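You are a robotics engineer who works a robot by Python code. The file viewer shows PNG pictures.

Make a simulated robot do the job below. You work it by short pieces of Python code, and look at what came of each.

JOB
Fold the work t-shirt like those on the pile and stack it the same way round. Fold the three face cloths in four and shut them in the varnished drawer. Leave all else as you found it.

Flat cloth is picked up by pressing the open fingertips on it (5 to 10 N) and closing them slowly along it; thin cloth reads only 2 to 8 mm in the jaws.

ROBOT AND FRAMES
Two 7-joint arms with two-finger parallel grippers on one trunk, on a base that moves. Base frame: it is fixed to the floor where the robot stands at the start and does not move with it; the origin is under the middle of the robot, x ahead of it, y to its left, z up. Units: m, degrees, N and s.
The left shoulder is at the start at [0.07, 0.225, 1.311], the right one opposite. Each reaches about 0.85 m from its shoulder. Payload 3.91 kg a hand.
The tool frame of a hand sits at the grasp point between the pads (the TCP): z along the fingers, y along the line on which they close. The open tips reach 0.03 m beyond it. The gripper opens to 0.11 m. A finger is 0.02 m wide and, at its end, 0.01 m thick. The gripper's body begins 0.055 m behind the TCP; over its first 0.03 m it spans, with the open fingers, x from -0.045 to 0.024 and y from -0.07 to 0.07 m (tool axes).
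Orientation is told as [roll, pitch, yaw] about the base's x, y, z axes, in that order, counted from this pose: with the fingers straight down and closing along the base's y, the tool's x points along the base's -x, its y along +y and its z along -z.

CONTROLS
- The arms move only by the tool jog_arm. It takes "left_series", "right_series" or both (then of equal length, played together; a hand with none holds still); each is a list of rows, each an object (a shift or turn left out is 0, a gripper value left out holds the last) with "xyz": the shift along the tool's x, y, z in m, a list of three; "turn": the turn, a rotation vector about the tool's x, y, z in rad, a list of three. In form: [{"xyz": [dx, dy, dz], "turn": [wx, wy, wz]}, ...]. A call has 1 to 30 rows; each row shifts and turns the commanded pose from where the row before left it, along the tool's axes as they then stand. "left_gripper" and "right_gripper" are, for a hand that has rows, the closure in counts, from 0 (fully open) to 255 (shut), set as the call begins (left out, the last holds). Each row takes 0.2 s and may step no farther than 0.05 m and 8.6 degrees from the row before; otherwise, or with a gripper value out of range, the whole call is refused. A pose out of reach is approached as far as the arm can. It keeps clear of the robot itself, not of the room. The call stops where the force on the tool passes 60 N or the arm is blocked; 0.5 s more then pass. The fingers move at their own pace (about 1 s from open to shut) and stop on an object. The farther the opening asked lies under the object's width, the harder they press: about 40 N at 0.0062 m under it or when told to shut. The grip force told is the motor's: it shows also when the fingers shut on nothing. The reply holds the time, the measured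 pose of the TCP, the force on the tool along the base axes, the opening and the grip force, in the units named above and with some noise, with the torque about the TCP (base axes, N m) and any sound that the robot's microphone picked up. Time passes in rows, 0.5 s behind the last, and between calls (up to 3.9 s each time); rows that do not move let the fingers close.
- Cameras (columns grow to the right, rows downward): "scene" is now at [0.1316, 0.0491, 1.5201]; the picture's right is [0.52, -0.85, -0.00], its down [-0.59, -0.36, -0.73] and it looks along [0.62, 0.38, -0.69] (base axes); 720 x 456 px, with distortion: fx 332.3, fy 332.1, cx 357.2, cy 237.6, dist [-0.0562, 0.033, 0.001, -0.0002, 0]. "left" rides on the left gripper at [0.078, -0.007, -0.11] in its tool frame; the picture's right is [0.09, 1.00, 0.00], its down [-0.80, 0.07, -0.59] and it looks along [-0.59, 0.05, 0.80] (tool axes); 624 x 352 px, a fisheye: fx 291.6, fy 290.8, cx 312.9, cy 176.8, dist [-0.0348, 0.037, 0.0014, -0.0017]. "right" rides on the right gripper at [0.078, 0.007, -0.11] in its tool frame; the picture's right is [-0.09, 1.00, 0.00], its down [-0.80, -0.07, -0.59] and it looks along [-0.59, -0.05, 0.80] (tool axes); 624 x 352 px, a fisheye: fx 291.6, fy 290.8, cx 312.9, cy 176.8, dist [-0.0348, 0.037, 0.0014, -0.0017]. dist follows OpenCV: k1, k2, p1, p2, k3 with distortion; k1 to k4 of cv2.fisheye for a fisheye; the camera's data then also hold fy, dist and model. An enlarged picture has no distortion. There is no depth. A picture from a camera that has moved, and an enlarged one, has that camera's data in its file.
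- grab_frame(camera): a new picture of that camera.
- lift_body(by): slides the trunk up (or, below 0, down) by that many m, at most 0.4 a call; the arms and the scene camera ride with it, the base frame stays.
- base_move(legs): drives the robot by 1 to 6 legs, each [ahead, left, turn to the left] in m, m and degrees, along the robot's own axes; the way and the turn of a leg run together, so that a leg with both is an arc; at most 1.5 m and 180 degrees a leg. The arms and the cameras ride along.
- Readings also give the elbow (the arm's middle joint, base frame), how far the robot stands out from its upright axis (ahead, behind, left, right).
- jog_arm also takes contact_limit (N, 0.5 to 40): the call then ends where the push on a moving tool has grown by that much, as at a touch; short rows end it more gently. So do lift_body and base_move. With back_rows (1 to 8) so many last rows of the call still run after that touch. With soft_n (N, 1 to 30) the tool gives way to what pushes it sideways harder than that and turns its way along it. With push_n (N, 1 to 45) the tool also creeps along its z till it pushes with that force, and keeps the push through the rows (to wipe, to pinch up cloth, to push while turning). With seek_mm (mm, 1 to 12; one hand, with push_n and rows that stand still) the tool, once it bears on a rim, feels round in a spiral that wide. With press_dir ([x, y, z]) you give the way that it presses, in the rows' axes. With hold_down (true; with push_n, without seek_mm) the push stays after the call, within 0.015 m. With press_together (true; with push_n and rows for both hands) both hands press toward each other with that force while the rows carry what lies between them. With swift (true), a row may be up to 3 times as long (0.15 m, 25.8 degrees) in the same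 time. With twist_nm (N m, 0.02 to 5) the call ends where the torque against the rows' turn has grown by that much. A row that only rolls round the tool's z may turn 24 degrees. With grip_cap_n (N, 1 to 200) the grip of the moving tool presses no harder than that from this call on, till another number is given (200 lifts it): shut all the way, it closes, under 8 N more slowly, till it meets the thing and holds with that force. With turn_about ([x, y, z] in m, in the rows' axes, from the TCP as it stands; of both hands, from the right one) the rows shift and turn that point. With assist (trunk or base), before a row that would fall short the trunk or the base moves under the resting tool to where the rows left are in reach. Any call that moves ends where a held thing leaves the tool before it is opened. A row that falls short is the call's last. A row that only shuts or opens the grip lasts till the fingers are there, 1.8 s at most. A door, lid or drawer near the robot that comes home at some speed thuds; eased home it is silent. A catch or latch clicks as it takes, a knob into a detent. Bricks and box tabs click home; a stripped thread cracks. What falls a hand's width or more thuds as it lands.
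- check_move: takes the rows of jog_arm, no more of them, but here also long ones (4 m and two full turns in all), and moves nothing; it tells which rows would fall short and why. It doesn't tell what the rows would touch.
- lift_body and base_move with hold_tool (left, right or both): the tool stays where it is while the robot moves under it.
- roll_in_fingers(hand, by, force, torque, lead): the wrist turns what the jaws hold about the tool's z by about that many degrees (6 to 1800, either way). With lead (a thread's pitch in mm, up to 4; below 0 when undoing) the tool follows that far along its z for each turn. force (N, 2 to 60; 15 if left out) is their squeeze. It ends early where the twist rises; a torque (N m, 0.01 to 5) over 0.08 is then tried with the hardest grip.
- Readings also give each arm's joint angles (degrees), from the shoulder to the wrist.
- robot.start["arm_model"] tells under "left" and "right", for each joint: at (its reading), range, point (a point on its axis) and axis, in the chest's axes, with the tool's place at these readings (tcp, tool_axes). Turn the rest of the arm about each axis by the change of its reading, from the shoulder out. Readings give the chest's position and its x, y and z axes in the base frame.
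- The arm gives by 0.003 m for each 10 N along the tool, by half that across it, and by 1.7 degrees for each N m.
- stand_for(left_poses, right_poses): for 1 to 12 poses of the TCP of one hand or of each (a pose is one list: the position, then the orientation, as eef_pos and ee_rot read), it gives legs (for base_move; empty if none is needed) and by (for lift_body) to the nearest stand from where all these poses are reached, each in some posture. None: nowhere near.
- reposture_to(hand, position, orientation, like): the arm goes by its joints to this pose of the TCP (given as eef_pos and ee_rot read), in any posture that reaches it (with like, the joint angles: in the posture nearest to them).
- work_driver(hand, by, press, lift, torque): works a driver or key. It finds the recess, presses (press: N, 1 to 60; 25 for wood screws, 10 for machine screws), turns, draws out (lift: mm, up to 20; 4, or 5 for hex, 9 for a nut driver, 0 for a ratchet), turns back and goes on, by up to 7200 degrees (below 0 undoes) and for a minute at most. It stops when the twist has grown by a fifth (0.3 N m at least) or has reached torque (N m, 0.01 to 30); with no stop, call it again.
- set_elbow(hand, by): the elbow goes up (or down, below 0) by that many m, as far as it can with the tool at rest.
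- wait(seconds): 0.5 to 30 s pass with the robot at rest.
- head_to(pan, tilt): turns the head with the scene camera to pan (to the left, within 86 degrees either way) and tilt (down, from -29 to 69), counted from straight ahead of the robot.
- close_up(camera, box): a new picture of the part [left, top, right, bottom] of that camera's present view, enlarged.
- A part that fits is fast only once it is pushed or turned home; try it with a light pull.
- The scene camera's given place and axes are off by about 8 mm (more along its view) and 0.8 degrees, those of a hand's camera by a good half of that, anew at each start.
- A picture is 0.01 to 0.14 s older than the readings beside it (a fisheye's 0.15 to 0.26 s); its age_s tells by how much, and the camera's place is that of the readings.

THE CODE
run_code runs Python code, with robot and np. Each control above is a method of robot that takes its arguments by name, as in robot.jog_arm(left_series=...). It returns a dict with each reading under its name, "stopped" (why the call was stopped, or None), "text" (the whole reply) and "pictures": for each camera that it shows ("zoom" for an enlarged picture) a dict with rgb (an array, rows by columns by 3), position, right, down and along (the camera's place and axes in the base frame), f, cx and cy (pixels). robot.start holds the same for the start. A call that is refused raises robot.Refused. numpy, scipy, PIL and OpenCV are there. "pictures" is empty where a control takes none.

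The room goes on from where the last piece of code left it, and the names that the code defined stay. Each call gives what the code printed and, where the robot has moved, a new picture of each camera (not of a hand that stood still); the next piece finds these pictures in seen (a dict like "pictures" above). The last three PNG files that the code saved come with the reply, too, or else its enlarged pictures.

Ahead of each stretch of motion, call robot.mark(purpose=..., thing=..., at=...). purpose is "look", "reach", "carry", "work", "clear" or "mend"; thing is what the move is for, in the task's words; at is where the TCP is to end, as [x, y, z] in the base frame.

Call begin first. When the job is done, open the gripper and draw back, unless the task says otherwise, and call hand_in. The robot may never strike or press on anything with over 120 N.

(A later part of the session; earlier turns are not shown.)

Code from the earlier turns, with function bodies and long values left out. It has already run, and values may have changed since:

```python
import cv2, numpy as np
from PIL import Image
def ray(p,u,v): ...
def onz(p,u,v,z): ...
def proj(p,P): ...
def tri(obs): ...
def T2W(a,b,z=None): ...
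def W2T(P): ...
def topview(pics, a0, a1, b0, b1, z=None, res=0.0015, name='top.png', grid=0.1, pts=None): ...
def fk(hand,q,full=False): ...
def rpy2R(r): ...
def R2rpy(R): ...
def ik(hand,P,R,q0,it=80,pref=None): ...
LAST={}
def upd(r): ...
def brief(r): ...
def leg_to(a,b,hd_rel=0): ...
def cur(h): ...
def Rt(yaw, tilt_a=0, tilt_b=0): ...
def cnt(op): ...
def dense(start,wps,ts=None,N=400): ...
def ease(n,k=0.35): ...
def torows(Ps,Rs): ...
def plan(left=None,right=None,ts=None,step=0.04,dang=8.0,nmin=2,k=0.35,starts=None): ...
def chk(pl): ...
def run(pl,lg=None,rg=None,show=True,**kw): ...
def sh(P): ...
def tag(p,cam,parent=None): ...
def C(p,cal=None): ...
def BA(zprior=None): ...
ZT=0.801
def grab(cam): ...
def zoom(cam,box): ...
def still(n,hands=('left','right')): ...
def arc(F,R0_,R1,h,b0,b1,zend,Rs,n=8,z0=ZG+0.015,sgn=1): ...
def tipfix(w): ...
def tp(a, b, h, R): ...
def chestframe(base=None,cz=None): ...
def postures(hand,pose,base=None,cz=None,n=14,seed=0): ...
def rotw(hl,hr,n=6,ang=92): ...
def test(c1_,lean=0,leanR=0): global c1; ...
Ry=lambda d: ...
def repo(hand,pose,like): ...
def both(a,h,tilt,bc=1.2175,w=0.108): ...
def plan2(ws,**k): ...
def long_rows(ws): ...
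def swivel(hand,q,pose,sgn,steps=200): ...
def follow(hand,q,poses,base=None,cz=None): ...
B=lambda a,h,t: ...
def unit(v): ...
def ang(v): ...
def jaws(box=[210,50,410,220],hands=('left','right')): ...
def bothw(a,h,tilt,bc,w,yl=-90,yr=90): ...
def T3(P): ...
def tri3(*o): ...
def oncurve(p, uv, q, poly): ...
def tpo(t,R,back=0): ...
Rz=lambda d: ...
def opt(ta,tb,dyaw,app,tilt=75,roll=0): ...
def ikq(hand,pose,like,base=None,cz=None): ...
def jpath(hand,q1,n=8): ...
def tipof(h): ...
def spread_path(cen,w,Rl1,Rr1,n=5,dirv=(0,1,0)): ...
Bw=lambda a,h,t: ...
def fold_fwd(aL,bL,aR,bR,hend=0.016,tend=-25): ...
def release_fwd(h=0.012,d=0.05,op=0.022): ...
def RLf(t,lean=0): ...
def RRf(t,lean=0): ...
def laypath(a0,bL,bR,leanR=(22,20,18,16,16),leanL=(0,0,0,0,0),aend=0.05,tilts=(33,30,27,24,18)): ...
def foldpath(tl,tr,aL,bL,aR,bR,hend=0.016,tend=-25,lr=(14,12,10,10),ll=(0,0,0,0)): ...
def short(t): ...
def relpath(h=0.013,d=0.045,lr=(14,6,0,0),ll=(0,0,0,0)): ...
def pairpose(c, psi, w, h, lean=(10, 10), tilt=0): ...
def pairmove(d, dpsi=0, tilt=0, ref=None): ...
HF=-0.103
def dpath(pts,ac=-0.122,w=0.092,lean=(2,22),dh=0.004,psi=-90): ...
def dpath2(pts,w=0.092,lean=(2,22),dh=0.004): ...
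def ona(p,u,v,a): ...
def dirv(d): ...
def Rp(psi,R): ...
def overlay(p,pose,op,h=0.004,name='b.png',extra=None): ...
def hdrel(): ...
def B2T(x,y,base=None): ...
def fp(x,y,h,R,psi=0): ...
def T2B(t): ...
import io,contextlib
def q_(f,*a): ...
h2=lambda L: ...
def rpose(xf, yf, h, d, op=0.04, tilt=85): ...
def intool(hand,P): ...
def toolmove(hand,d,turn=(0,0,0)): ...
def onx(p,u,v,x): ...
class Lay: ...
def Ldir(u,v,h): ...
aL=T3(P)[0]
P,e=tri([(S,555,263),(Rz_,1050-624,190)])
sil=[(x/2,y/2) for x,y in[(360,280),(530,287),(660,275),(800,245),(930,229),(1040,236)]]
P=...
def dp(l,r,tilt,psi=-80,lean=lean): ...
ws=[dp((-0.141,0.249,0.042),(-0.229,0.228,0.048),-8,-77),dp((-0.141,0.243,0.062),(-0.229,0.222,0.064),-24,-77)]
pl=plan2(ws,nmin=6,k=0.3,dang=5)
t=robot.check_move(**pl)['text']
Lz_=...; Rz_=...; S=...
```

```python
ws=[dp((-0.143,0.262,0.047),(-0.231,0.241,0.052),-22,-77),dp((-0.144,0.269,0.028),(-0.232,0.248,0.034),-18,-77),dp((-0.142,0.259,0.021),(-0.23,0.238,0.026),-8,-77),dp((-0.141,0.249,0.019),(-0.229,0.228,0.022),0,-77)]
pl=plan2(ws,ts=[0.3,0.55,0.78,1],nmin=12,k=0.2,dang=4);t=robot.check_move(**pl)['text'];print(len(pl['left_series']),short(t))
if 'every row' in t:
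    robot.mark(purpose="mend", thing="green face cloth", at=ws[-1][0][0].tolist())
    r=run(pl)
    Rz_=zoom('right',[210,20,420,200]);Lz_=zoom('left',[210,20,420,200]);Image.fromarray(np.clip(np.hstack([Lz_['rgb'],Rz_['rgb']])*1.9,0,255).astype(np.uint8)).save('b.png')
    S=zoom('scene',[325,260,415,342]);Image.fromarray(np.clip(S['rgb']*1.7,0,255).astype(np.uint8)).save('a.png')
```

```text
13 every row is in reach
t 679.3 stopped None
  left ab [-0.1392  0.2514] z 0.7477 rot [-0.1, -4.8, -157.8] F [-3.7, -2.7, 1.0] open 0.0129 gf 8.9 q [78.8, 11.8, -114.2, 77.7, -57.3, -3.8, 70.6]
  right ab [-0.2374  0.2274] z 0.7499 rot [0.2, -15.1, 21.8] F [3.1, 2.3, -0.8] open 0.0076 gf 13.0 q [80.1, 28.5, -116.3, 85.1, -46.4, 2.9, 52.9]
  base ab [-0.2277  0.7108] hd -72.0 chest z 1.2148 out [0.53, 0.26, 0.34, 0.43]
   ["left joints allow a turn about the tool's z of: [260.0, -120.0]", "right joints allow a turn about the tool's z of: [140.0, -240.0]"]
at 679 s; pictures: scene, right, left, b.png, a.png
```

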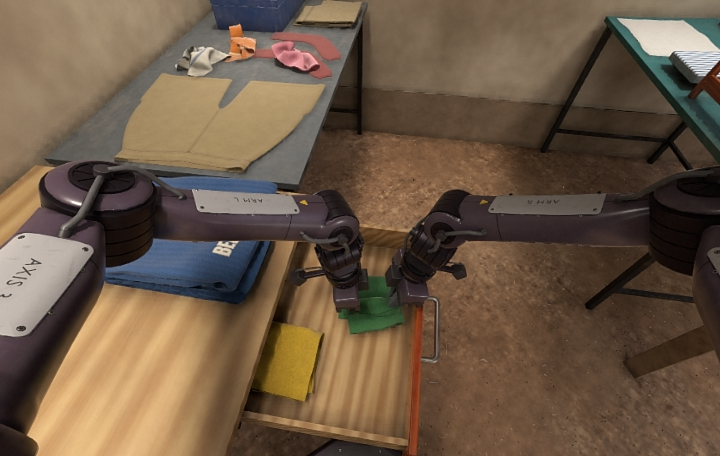

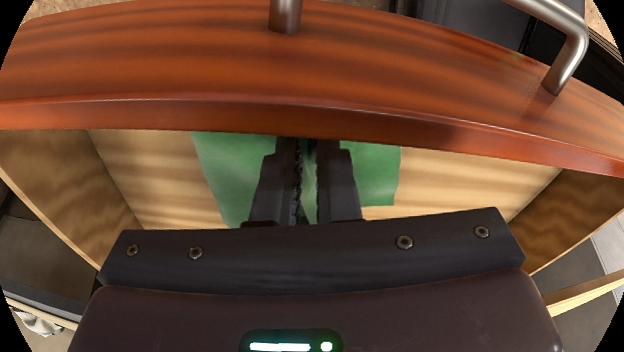

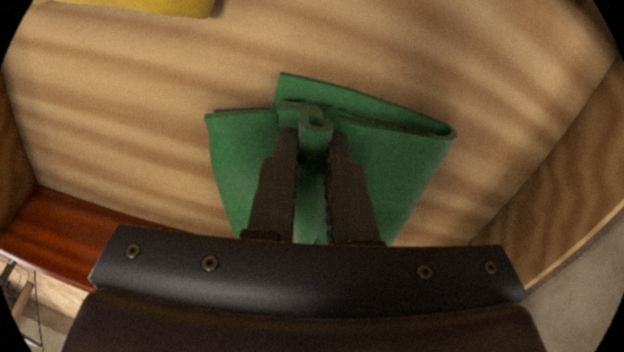

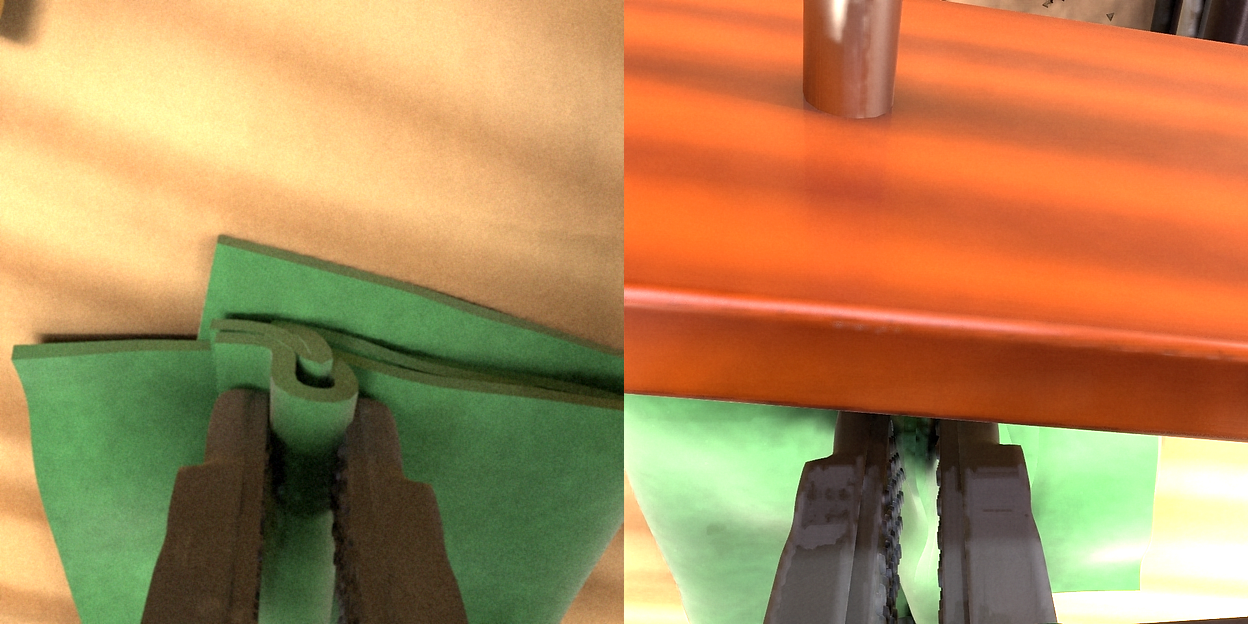

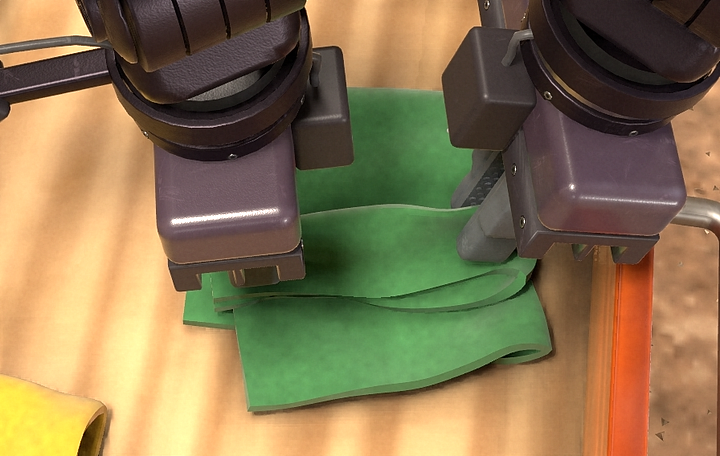

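```python
r=run(still(4),push_n=4);print(tipof('left')-[0,0,HF],tipof('right')-[0,0,HF])
d=-dirv(-77)*0.022
pl=plan2([pairmove((d[0],d[1],0))],nmin=3,k=0.2)
for k_ in pl: pl[k_]=pl[k_]+[dict(xyz=[0,0,0])]
r=run(pl,lg=cnt(0.056),rg=cnt(0.052));print(tipof('left')-[0,0,HF],tipof('right')-[0,0,HF])
Rz_=zoom('right',[190,20,440,220]);Lz_=zoom('left',[190,20,440,220]);Image.fromarray(np.clip(np.hstack([Lz_['rgb'],Rz_['rgb']])*1.9,0,255).astype(np.uint8)).save('b.png')
S=zoom('scene',[325,265,415,347]);Image.fromarray(np.clip(S['rgb']*1.7,0,255).astype(np.uint8)).save('a.png')
```

```text
t 680.5 stopped None
  left ab [-0.1388  0.2513] z 0.7458 rot [-0.1, -4.8, -157.8] F [-2.6, -3.1, 2.6] open 0.0129 gf 8.9 q [78.5, 11.8, -114.3, 77.4, -57.1, -3.9, 70.3]
  right ab [-0.2359  0.2272] z 0.7448 rot [0.2, -15.0, 21.8] F [1.3, 0.5, 4.0] open 0.0076 gf 12.3 q [79.4, 27.9, -116.4, 84.1, -46.0, 2.9, 52.6]
  base ab [-0.2277  0.7108] hd -72.0 chest z 1.2149 out [0.53, 0.26, 0.34, 0.43]
   ["left joints allow a turn about the tool's z of: [260.0, -120.0]", "right joints allow a turn about the tool's z of: [140.0, -240.0]"]
[-0.1412  0.2507  0.0179] [-0.2284  0.229   0.0178]
t 682.4 stopped None
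  left ab [-0.1438  0.2712] z 0.7439 rot [-0.2, -4.6, -157.7] F [0.7, -1.6, -0.6] open 0.0558 gf 0.0 q [77.9, 12.9, -114.0, 81.6, -57.5, -6.7, 72.7]
  right ab [-0.2411  0.2489] z 0.7435 rot [0.3, -14.8, 21.8] F [1.8, -0.5, 1.0] open 0.0518 gf 0.0 q [79.0, 30.3, -116.4, 89.1, -45.8, -0.4, 53.9]
  base ab [-0.2277  0.7108] hd -72.0 chest z 1.2148 out [0.51, 0.26, 0.35, 0.44]
   ["left joints allow a turn about the tool's z of: [260.0, -120.0]", "right joints allow a turn about the tool's z of: [140.0, -240.0]"]
[-0.1462  0.2707  0.016 ] [-0.2337  0.2507  0.0165]
at 682 s; pictures: scene, right, left, b.png, a.png
```

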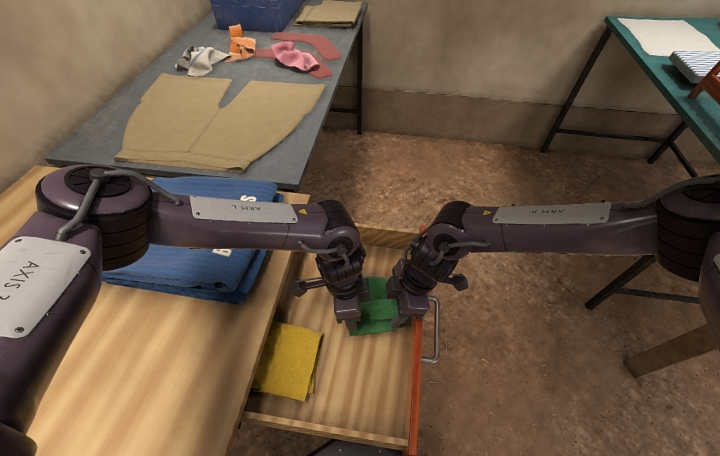

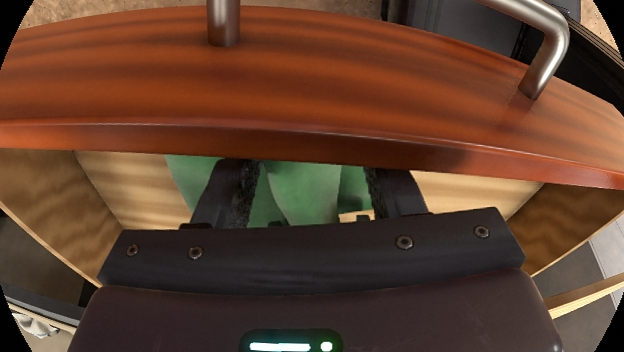

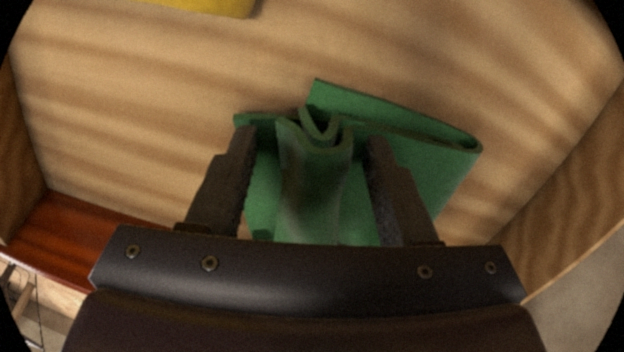

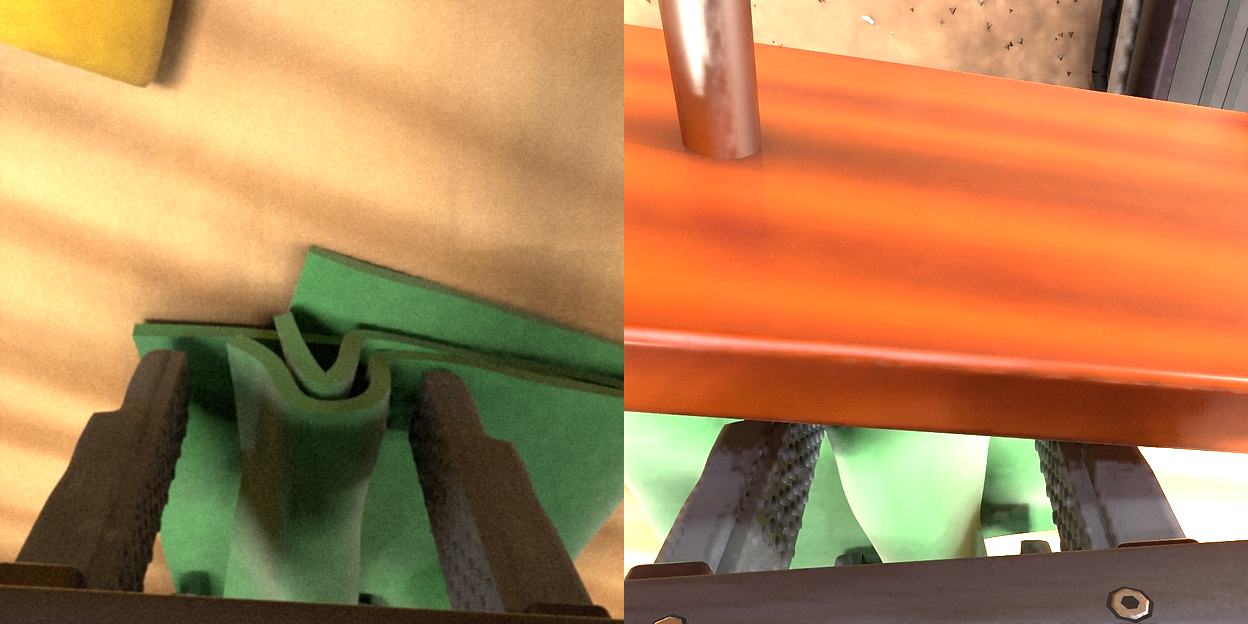

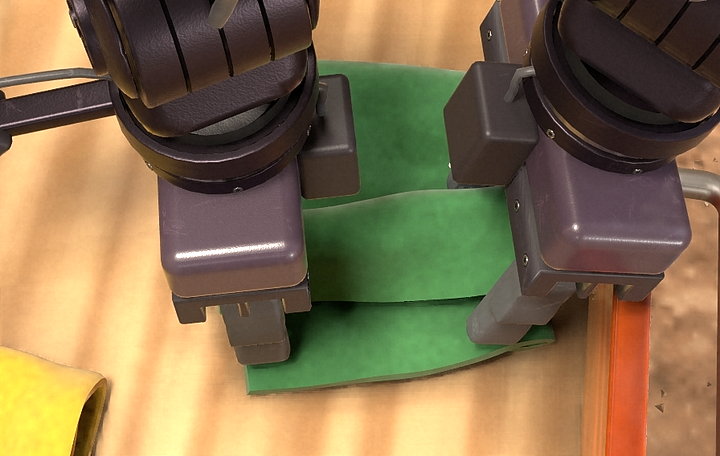

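```python
for n,p,uv,H in[('Lout',Lz_,(229,345),0.014),('Lin',Lz_,(277,318),0.012),('Lmid',Lz_,(240,470),0.014),('Lback',Lz_,(388,385),0.02),('Rlip',Rz_,(988-624,445),0.014),('Rlip2',Rz_,(982-624,510),0.014),('S1',S,(315,301),0.012),('S2',S,(480,297),0.014)]:
    P=onz(p,*uv,ZT+HF+H);print(n,(T3(P)-[0,0,HF]).round(4),'L',intool('left',P),'R',intool('right',P))
```

```text
Lout [-0.142   0.2914  0.014 ] L [ 0.009  -0.0191  0.0013] R [-0.0945  0.0191  0.0277]
Lin [-0.1322  0.282   0.012 ] L [ 0.0165 -0.0078  0.0027] R [-0.1012  0.0078  0.0314]
Lmid [-0.1813  0.2784  0.014 ] L [-0.0321 -0.0156  0.0046] R [-0.0546  0.0153  0.0171]
Lback [-0.1367  0.2517  0.02  ] L [ 0.0046  0.0207 -0.0045] R [-0.0925 -0.0207  0.0207]
Rlip [-0.2073  0.2741  0.014 ] L [-0.0583 -0.0174  0.0068] R [-0.0292  0.0169  0.0104]
Rlip2 [-0.1724  0.2795  0.014 ] L [-0.0232 -0.0146  0.0039] R [-0.0633  0.0144  0.0194]
S1 [-0.1682  0.2766  0.012 ] L [-0.0196 -0.0108  0.0056] R [-0.0662  0.0106  0.0222]
S2 [-0.2337  0.2657  0.014 ] L [-0.0858 -0.0152  0.009 ] R [-0.0026  0.0145  0.0033]
at 682 s; pictures: none, as the robot has not moved
```

```python
ref=(cur('left'),cur('right'));f=dirv(-77)
def mv(back,up): return pairmove((f[0]*back,f[1]*back,up),ref=ref)
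r=run(plan2([mv(0.002,0.018)],nmin=2,k=0.3),show=False)
pl=plan2([mv(0.0105,0.018),mv(0.0105,0.008),mv(0.0105,-0.001)],ts=[0.45,0.75,1],nmin=7,k=0.2)
r=run(pl,lg=cnt(0.033),rg=cnt(0.032),show=False)
r=run(still(4),push_n=5.5);print(tipof('left')-[0,0,HF],tipof('right')-[0,0,HF])
Rz_=zoom('right',[190,20,440,220]);Lz_=zoom('left',[190,20,440,220]);Image.fromarray(np.clip(np.hstack([Lz_['rgb'],Rz_['rgb']])*1.9,0,255).astype(np.uint8)).save('b.png')
S=zoom('scene',[325,265,415,347]);Image.fromarray(np.clip(S['rgb']*1.7,0,255).astype(np.uint8)).save('a.png')
```

```text
t 686.5 stopped None
  left ab [-0.1424  0.261 ] z 0.7396 rot [-0.1, -4.8, -157.7] F [-0.8, -0.9, 2.5] open 0.032 gf 0.8 q [77.1, 12.1, -113.5, 78.5, -57.3, -5.8, 70.7]
  right ab [-0.237   0.2387] z 0.7389 rot [0.3, -15.0, 21.8] F [-1.7, 0.0, 2.6] open 0.031 gf 0.2 q [78.0, 28.8, -115.6, 85.8, -46.0, 0.7, 52.5]
  base ab [-0.2277  0.7108] hd -72.0 chest z 1.2149 out [0.52, 0.26, 0.35, 0.43]
   ["left joints allow a turn about the tool's z of: [260.0, -120.0]", "right joints allow a turn about the tool's z of: [140.0, -240.0]"]
[-0.1449  0.2605  0.0117] [-0.2295  0.2406  0.0119]
at 687 s; pictures: scene, right, left, b.png, a.png
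```

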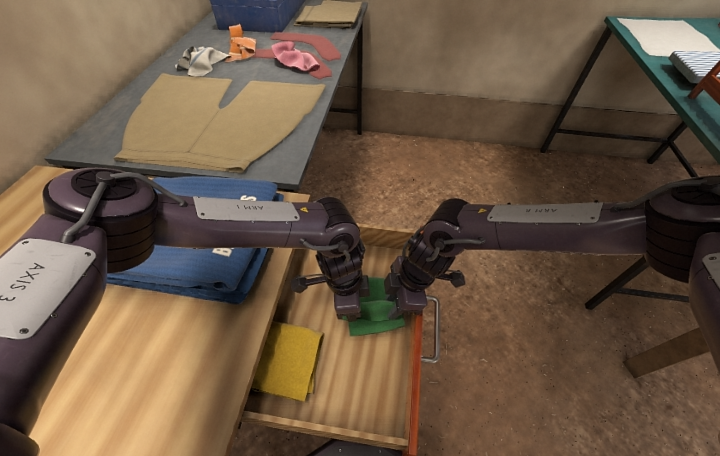

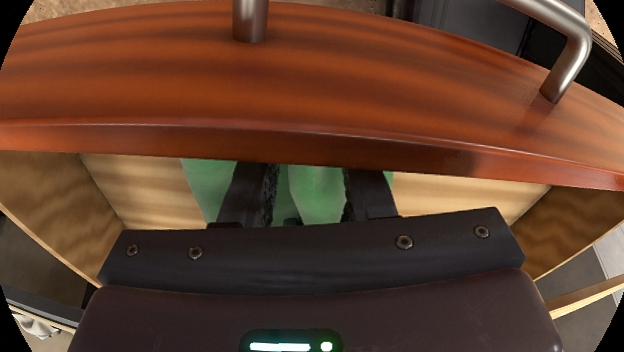

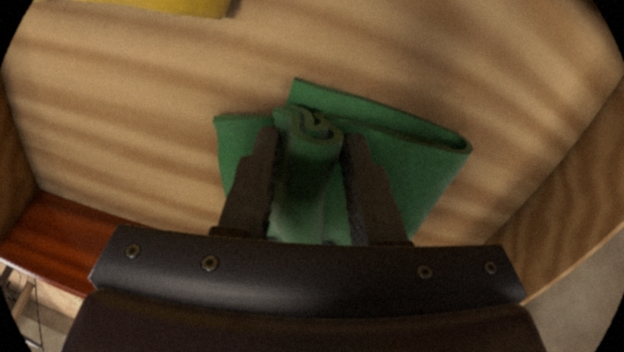

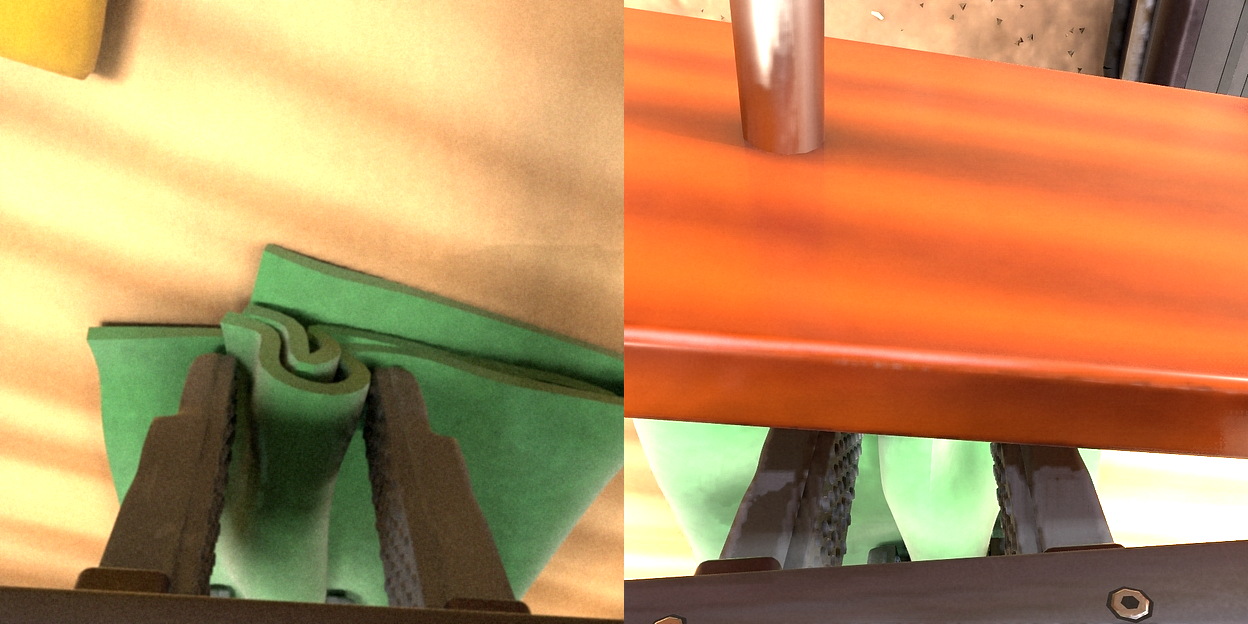

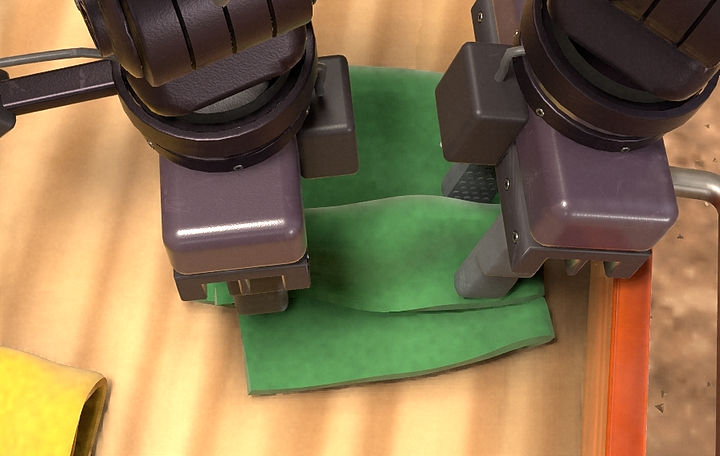

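```python
r=run(still(2),push_n=7,show=False)
d=-dirv(-77)*0.0205
pl=plan2([pairmove((d[0],d[1],0))],nmin=2,k=0.05)
for k_ in pl: pl[k_]=pl[k_]+[dict(xyz=[0,0,0])]
r=run(pl,lg=cnt(0.073),rg=cnt(0.072),push_n=7);print(tipof('left')-[0,0,HF],tipof('right')-[0,0,HF])
Rz_=zoom('right',[160,20,470,230]);Lz_=zoom('left',[160,20,470,230]);Image.fromarray(np.clip(np.hstack([Lz_['rgb'],Rz_['rgb']])*1.9,0,255).astype(np.uint8)).save('b.png')
S=zoom('scene',[325,265,415,347]);Image.fromarray(np.clip(S['rgb']*1.7,0,255).astype(np.uint8)).save('a.png')
```

```text
t 688.4 stopped None
  left ab [-0.1474  0.281 ] z 0.7359 rot [0.2, -4.9, -157.8] F [1.0, -1.4, 2.4] open 0.0729 gf 0.1 q [76.2, 13.2, -113.6, 82.3, -56.9, -8.9, 72.6]
  right ab [-0.2409  0.2596] z 0.7358 rot [-0.3, -15.0, 22.0] F [2.4, 1.0, 3.6] open 0.0723 gf 0.0 q [77.0, 31.0, -115.7, 90.2, -45.0, -2.8, 53.2]
  base ab [-0.2277  0.7108] hd -72.0 chest z 1.2149 out [0.5, 0.26, 0.35, 0.44]
   ["left joints allow a turn about the tool's z of: [260.0, -130.0]", "right joints allow a turn about the tool's z of: [140.0, -240.0]"]
[-0.1498  0.2803  0.008 ] [-0.2333  0.2612  0.0088]
at 689 s; pictures: scene, right, left, b.png, a.png
```

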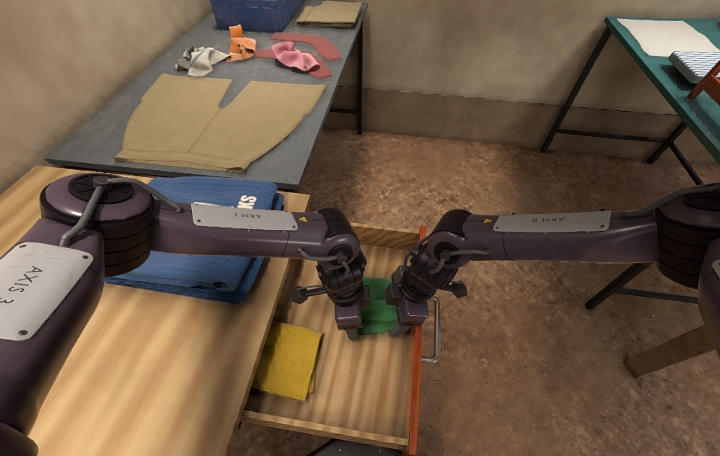

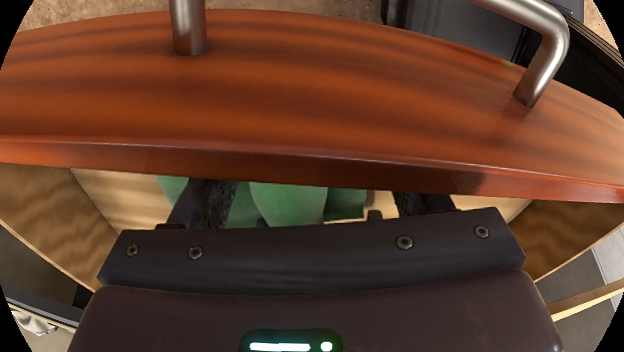

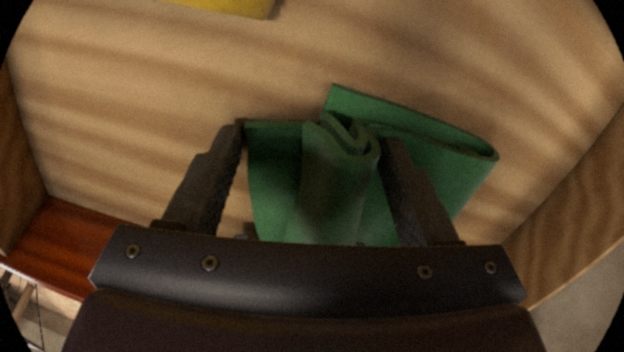

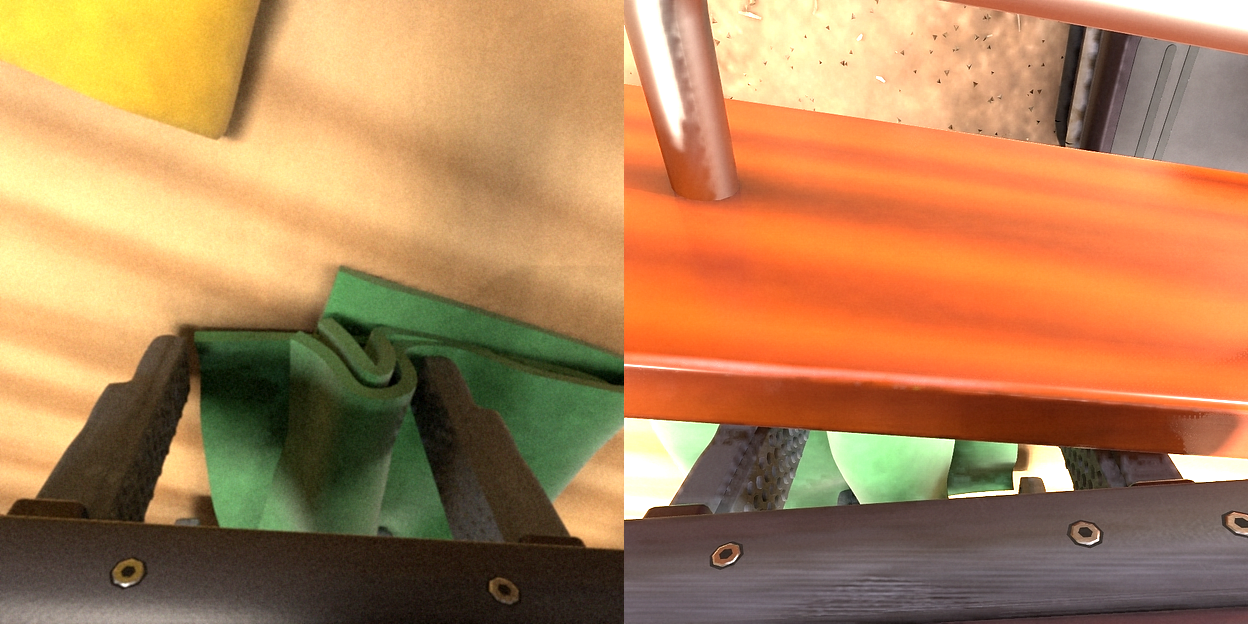

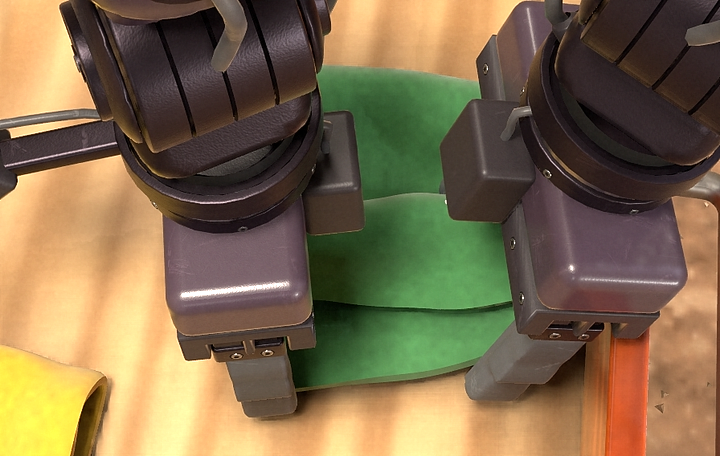

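```python
ref=(cur('left'),cur('right'))
pl=plan2([mv(0.001,0.0095),mv(-0.018,0.0105)],ts=[0.35,1],nmin=6,k=0.2)
r=run(pl);print(tipof('left')-[0,0,HF],tipof('right')-[0,0,HF])
Rz_=zoom('right',[160,20,470,230]);Lz_=zoom('left',[160,20,470,230]);Image.fromarray(np.clip(np.hstack([Lz_['rgb'],Rz_['rgb']])*1.9,0,255).astype(np.uint8)).save('b.png')
S=zoom('scene',[325,265,415,347]);Image.fromarray(np.clip(S['rgb']*1.7,0,255).astype(np.uint8)).save('a.png')
```

```text
t 690.8 stopped None
  left ab [-0.1513  0.2976] z 0.745 rot [-0.1, -4.8, -157.8] F [0.1, -1.1, -0.3] open 0.0729 gf 0.6 q [76.5, 14.6, -112.6, 87.0, -58.5, -10.7, 75.4]
  right ab [-0.2443  0.2763] z 0.7447 rot [0.0, -15.0, 21.8] F [1.4, -0.4, -0.9] open 0.0723 gf 0.1 q [77.5, 33.3, -115.2, 95.1, -46.1, -4.9, 54.9]
  base ab [-0.2277  0.7108] hd -72.0 chest z 1.2148 out [0.49, 0.26, 0.36, 0.45]
   ["left joints allow a turn about the tool's z of: [270.0, -110.0]", "right joints allow a turn about the tool's z of: [130.0, -240.0]"]
[-0.1538  0.2971  0.0171] [-0.2367  0.278   0.0177]
at 691 s; pictures: scene, right, left, b.png, a.png
```

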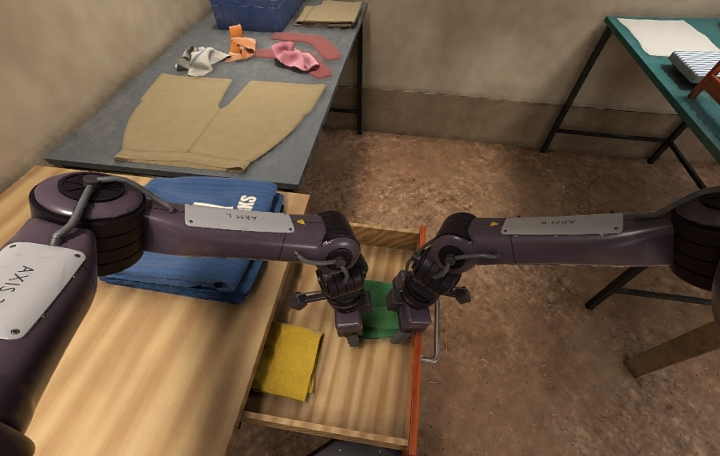

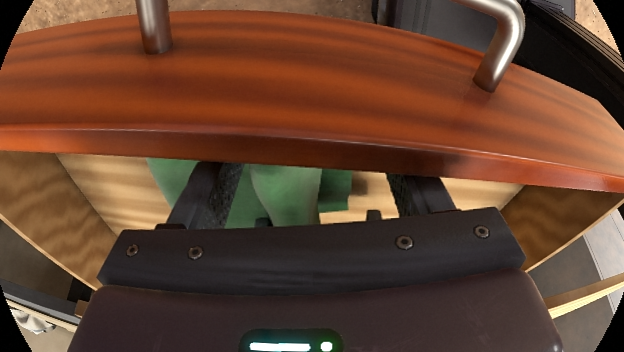

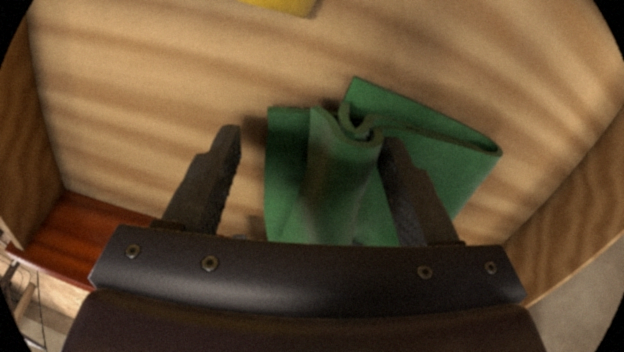

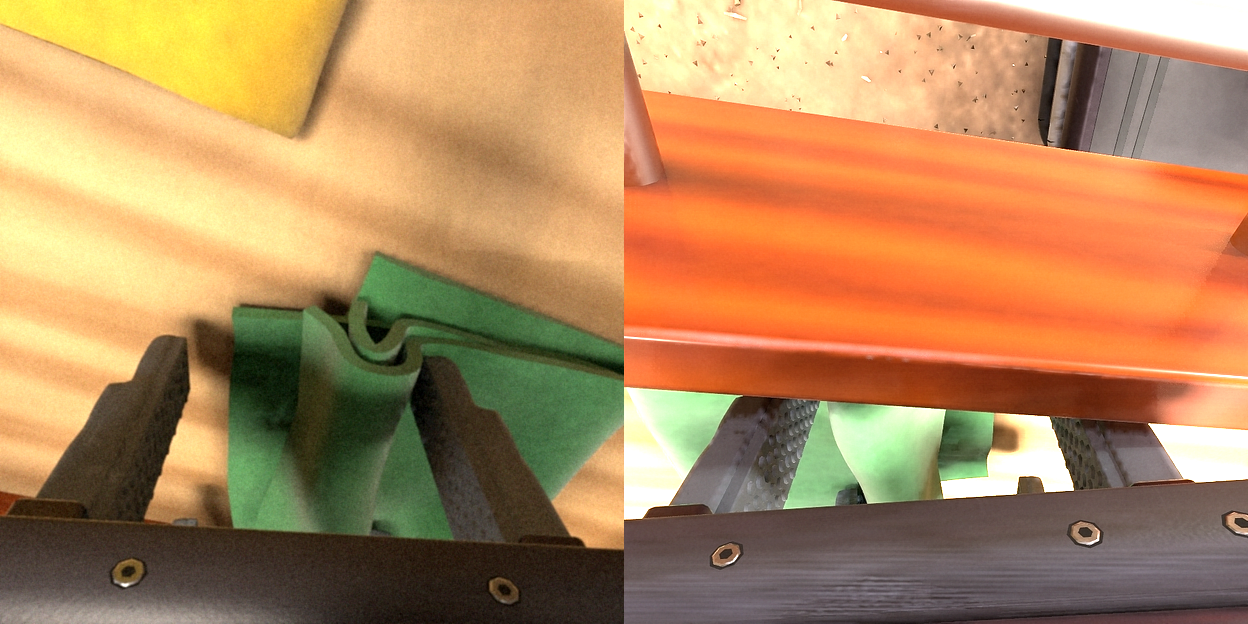

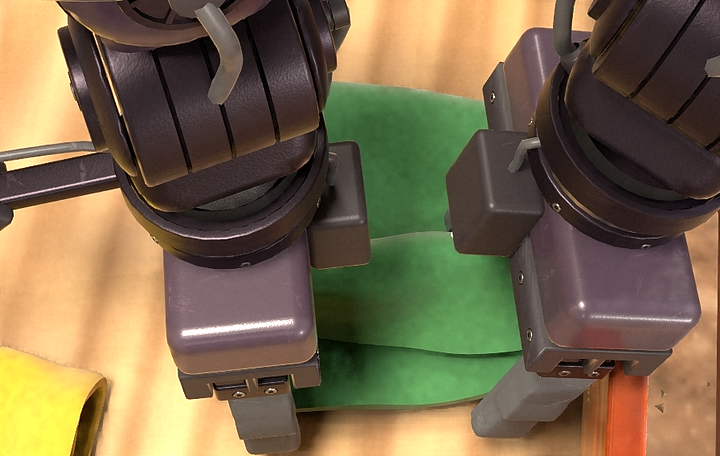

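```python
for n,p,uv,H in[('outer lip',Lz_,(304,310),0.017),('inner lip',Lz_,(362,300),0.01),('inner bottom',Lz_,(234,308),0.008),('outer bottom',Lz_,(376,254),0.004),('crest',Lz_,(385,372),0.04),('S lip L',S,(330,340),0.014),('S lip R',S,(500,353),0.014),('S bot L',S,(310,410),0.008),('S bot R',S,(470,400),0.01),('S fold L',S,(340,84),0.015),('S fold R',S,(480,100),0.018),('S crest R',S,(440,232),0.042)]:
    P=onz(p,*uv,ZT+HF+H);print(n,(T3(P)-[0,0,HF]).round(4))
Lw_=zoom('left',[250,50,520,200]);Image.fromarray(np.clip(Lw_['rgb']*1.9,0,255).astype(np.uint8)).save('b.png')
```

```text
outer lip [-0.1349  0.3035  0.017 ]
inner lip [-0.1293  0.2862  0.01  ]
inner bottom [-0.146   0.3238  0.008 ]
outer bottom [-0.1165  0.2865  0.004 ]
crest [-0.134   0.2801  0.04  ]
S lip L [-0.1764  0.2929  0.014 ]
S lip R [-0.2435  0.2879  0.014 ]
S bot L [-0.1725  0.3199  0.008 ]
S bot R [-0.2338  0.3071  0.01  ]
S fold L [-0.1645  0.1776  0.015 ]
S fold R [-0.2253  0.1779  0.018 ]
S crest R [-0.2143  0.2535  0.042 ]
at 691 s; pictures: b.png
```

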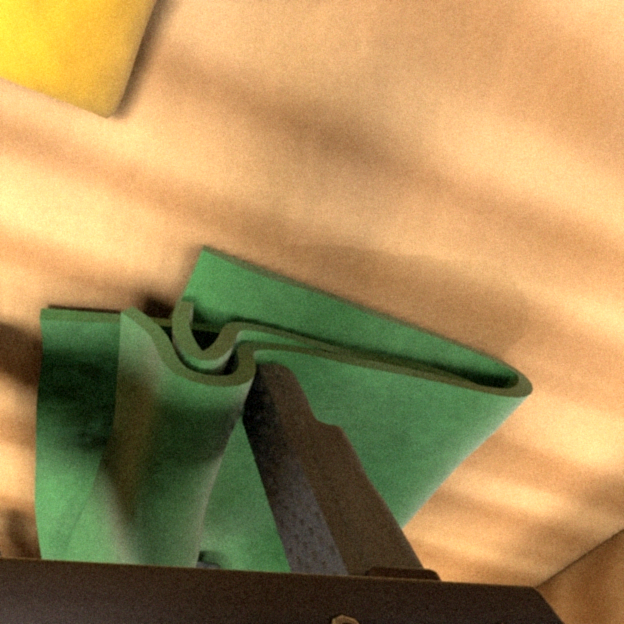

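```python
ws=[dp((-0.152,0.29,0.025),(-0.235,0.272,0.028),0,-78),dp((-0.149,0.279,0.025),(-0.233,0.262,0.028),0,-79)]
pl=plan2(ws,ts=[0.4,1],nmin=4,k=0.3)
for k_ in pl: pl[k_]=pl[k_]+[dict(xyz=[0,0,0])]*3
robot.mark(purpose="mend", thing="green face cloth", at=ws[-1][0][0].tolist())
r=run(pl,lg=255,rg=255,grip_cap_n=10,show=False);print(LAST['left_opening'],LAST['right_opening'])
ws=[dp((-0.148,0.281,0.045),(-0.232,0.264,0.048),-10,-79),dp((-0.149,0.293,0.046),(-0.233,0.277,0.05),-20,-79)]
pl=plan2(ws,nmin=6,k=0.3,dang=5);t=robot.check_move(**pl)['text'];print(len(pl['left_series']),short(t))
if 'every row' in t:
    r=run(pl)
    Rz_=zoom('right',[210,20,420,200]);Lz_=zoom('left',[210,20,420,200]);Image.fromarray(np.clip(np.hstack([Lz_['rgb'],Rz_['rgb']])*1.9,0,255).astype(np.uint8)).save('b.png')
    S=zoom('scene',[325,265,415,347]);Image.fromarray(np.clip(S['rgb']*1.7,0,255).astype(np.uint8)).save('a.png')
```

```text
0.0488 0.0455
6 every row is in reach
t 694.9 stopped None
  left ab [-0.1449  0.2833] z 0.7722 rot [-20.3, -4.6, -158.3] F [-2.6, -2.4, -1.2] open 0.0182 gf 0.0 q [77.7, 8.3, -109.5, 67.3, -70.8, 16.7, 62.5]
  right ab [-0.2383  0.2659] z 0.7752 rot [20.7, -14.1, 14.8] F [0.5, 0.4, -3.1] open 0.0149 gf 0.0 q [80.2, 24.0, -112.7, 78.3, -61.3, 21.0, 56.2]
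  base ab [-0.2277  0.7108] hd -72.0 chest z 1.2148 out [0.56, 0.26, 0.33, 0.41]
   ["left joints allow a turn about the tool's z of: [260.0, -110.0]", "right joints allow a turn about the tool's z of: [130.0, -250.0]"]
at 696 s; pictures: scene, right, left, b.png, a.png
```

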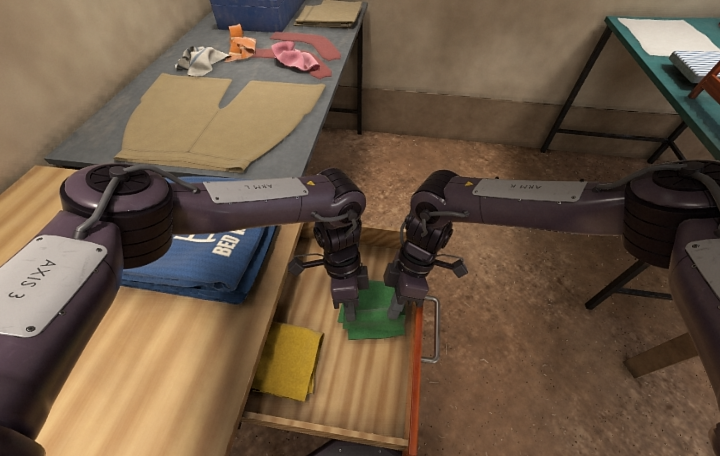

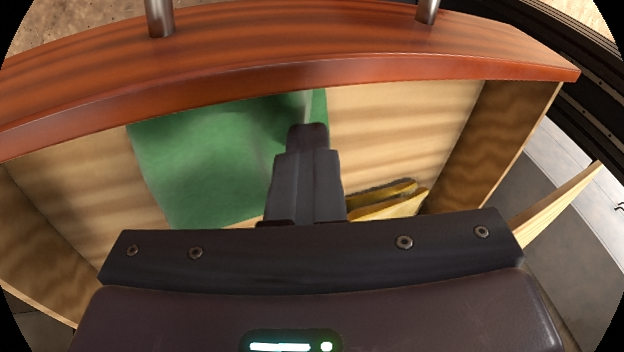

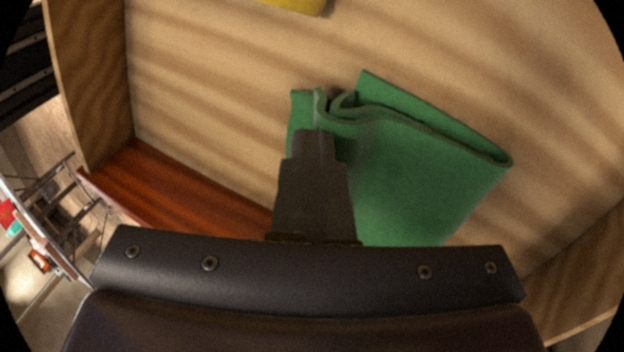

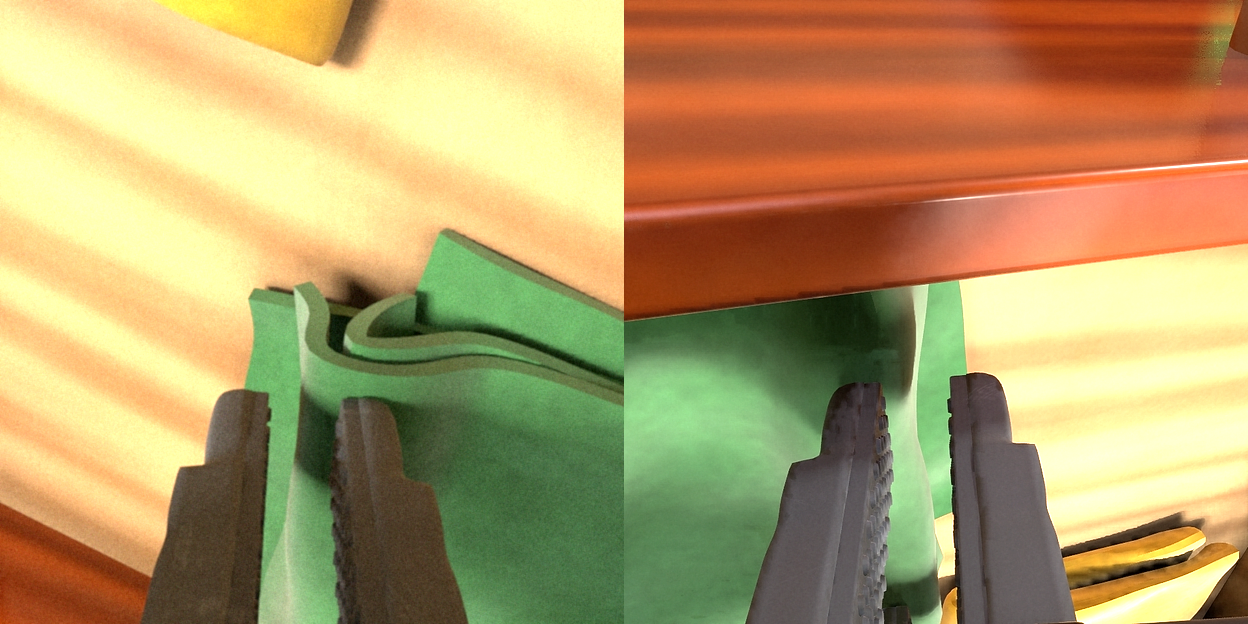

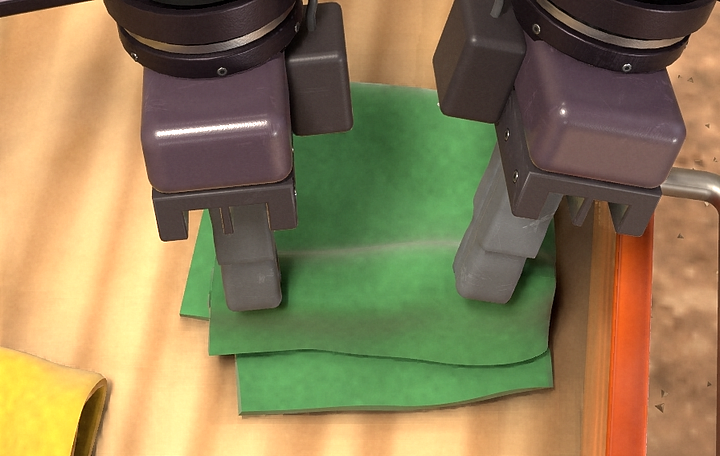

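```python
r=upd(robot.wait(seconds=0.5))
Lz_=zoom('left',[250,50,390,170]);S=zoom('scene',[325,265,415,347]);Rz_=zoom('right',[230,50,390,190])
Image.fromarray(np.clip(np.hstack([Lz_['rgb'],Rz_['rgb']])*1.9,0,255).astype(np.uint8)).save('b.png');Image.fromarray(np.clip(S['rgb']*1.7,0,255).astype(np.uint8)).save('a.png')
```

```text
at 697 s; pictures: scene, b.png, a.png
```

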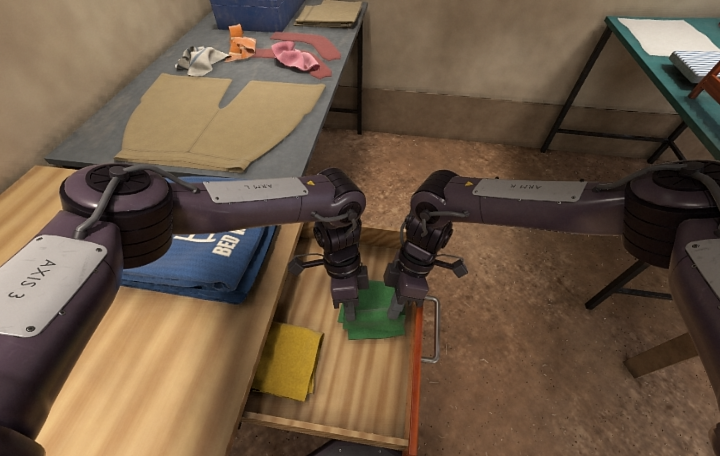

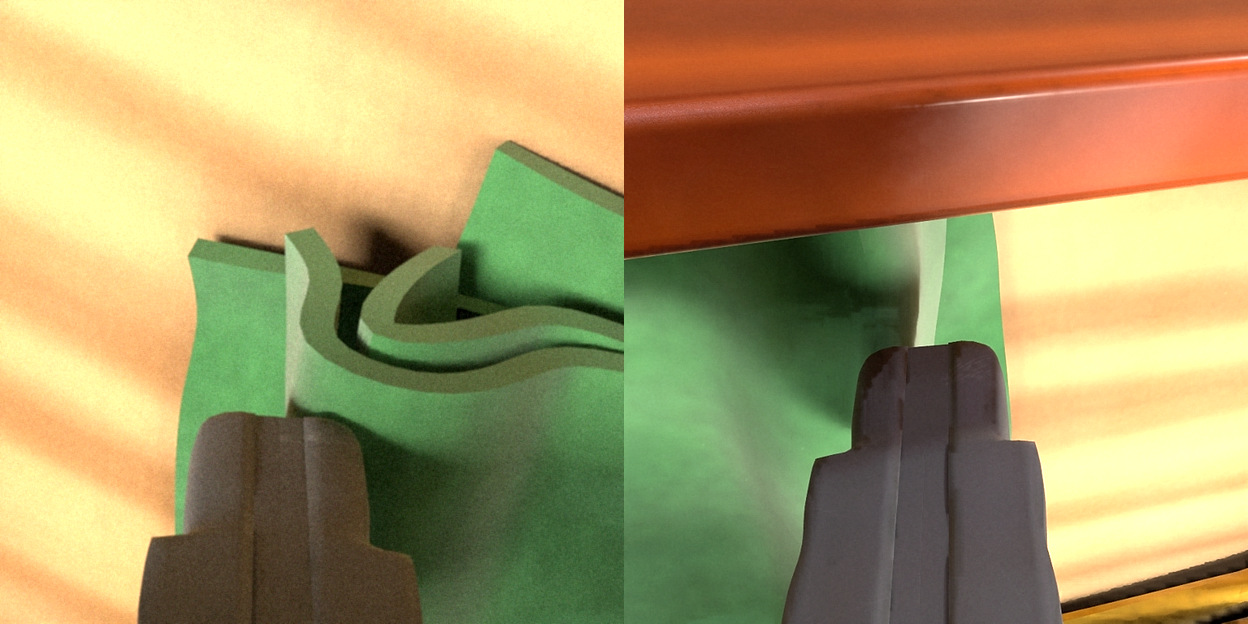

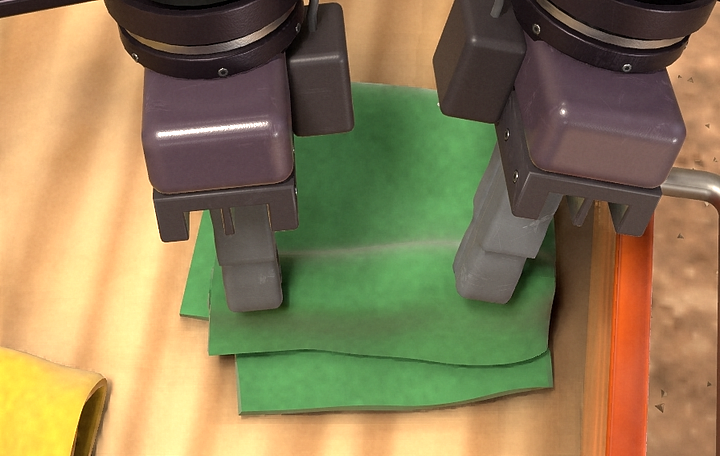

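```python
P,e=tri([(S,209,354),(Lz_,285,235)]);c_=T3(P)-[0,0,HF];print(c_,e)
for n,uv in dict(front=(302,335),top=(430,390),back=(600,365),icrest=(400,345),iend=(458,252)).items():print(n,ona(Lz_,*uv,c_[0]).round(4))
for uv in[(470,365),(545,352)]:print(T3(onz(S,*uv,ZT+HF+0.016))-[0,0,HF])
bl=c_[1]-0.024;br=T3(onz(S,500,365,ZT+HF+0.016))[1]-0.026;print(bl,br)
ws=[dp((-0.149,bl+0.004,0.05),(-0.233,br+0.004,0.053),-8,-80),dp((-0.149,bl,0.04),(-0.233,br,0.043),0,-80),dp((-0.149,bl,0.022),(-0.233,br,0.026),0,-80)]
pl=plan2(ws,ts=[0.45,0.72,1],nmin=7,k=0.3,dang=5);t=robot.check_move(**pl)['text'];print(len(pl['left_series']),short(t))
if 'every row' in t:
    r=run(pl,lg=cnt(0.05),rg=cnt(0.052),grip_cap_n=25,show=False)
    r=run(still(5),lg=255,rg=255,grip_cap_n=15)
    Rz_=zoom('right',[210,20,420,200]);Lz_=zoom('left',[210,20,420,200]);Image.fromarray(np.clip(np.hstack([Lz_['rgb'],Rz_['rgb']])*1.9,0,255).astype(np.uint8)).save('b.png')
```

```text
[-0.1315  0.307   0.0199] [0.0012328652593624027, 0.0012328652593623945]
front [-0.1315  0.2953  0.0433]
top [-0.1315  0.2783  0.0424]
back [-0.1315  0.2598  0.0184]
icrest [-0.1315  0.2844  0.0357]
iend [-0.1315  0.2844  0.0047]
[-0.2322  0.2952  0.016 ]
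[-0.2609  0.2854  0.016 ]
0.2830327354107435 0.26743865175520753
8 every row is in reach
t 703.4 stopped None
  left ab [-0.1458  0.2835] z 0.7492 rot [0.0, -5.1, -160.9] F [-1.3, -1.7, 1.2] open 0.0122 gf 12.7 q [77.3, 14.8, -112.2, 85.1, -58.7, -8.7, 70.5]
  right ab [-0.2402  0.2667] z 0.7525 rot [-0.2, -15.0, 19.0] F [2.0, 1.8, -2.2] open 0.0092 gf 16.2 q [78.2, 33.1, -114.2, 94.8, -47.0, -4.9, 57.7]
  base ab [-0.2277  0.7108] hd -72.0 chest z 1.2138 out [0.5, 0.26, 0.36, 0.45]
   ["left joints allow a turn about the tool's z of: [260.0, -120.0]", "right joints allow a turn about the tool's z of: [130.0, -250.0]"]
at 703 s; pictures: scene, right, left, b.png
```

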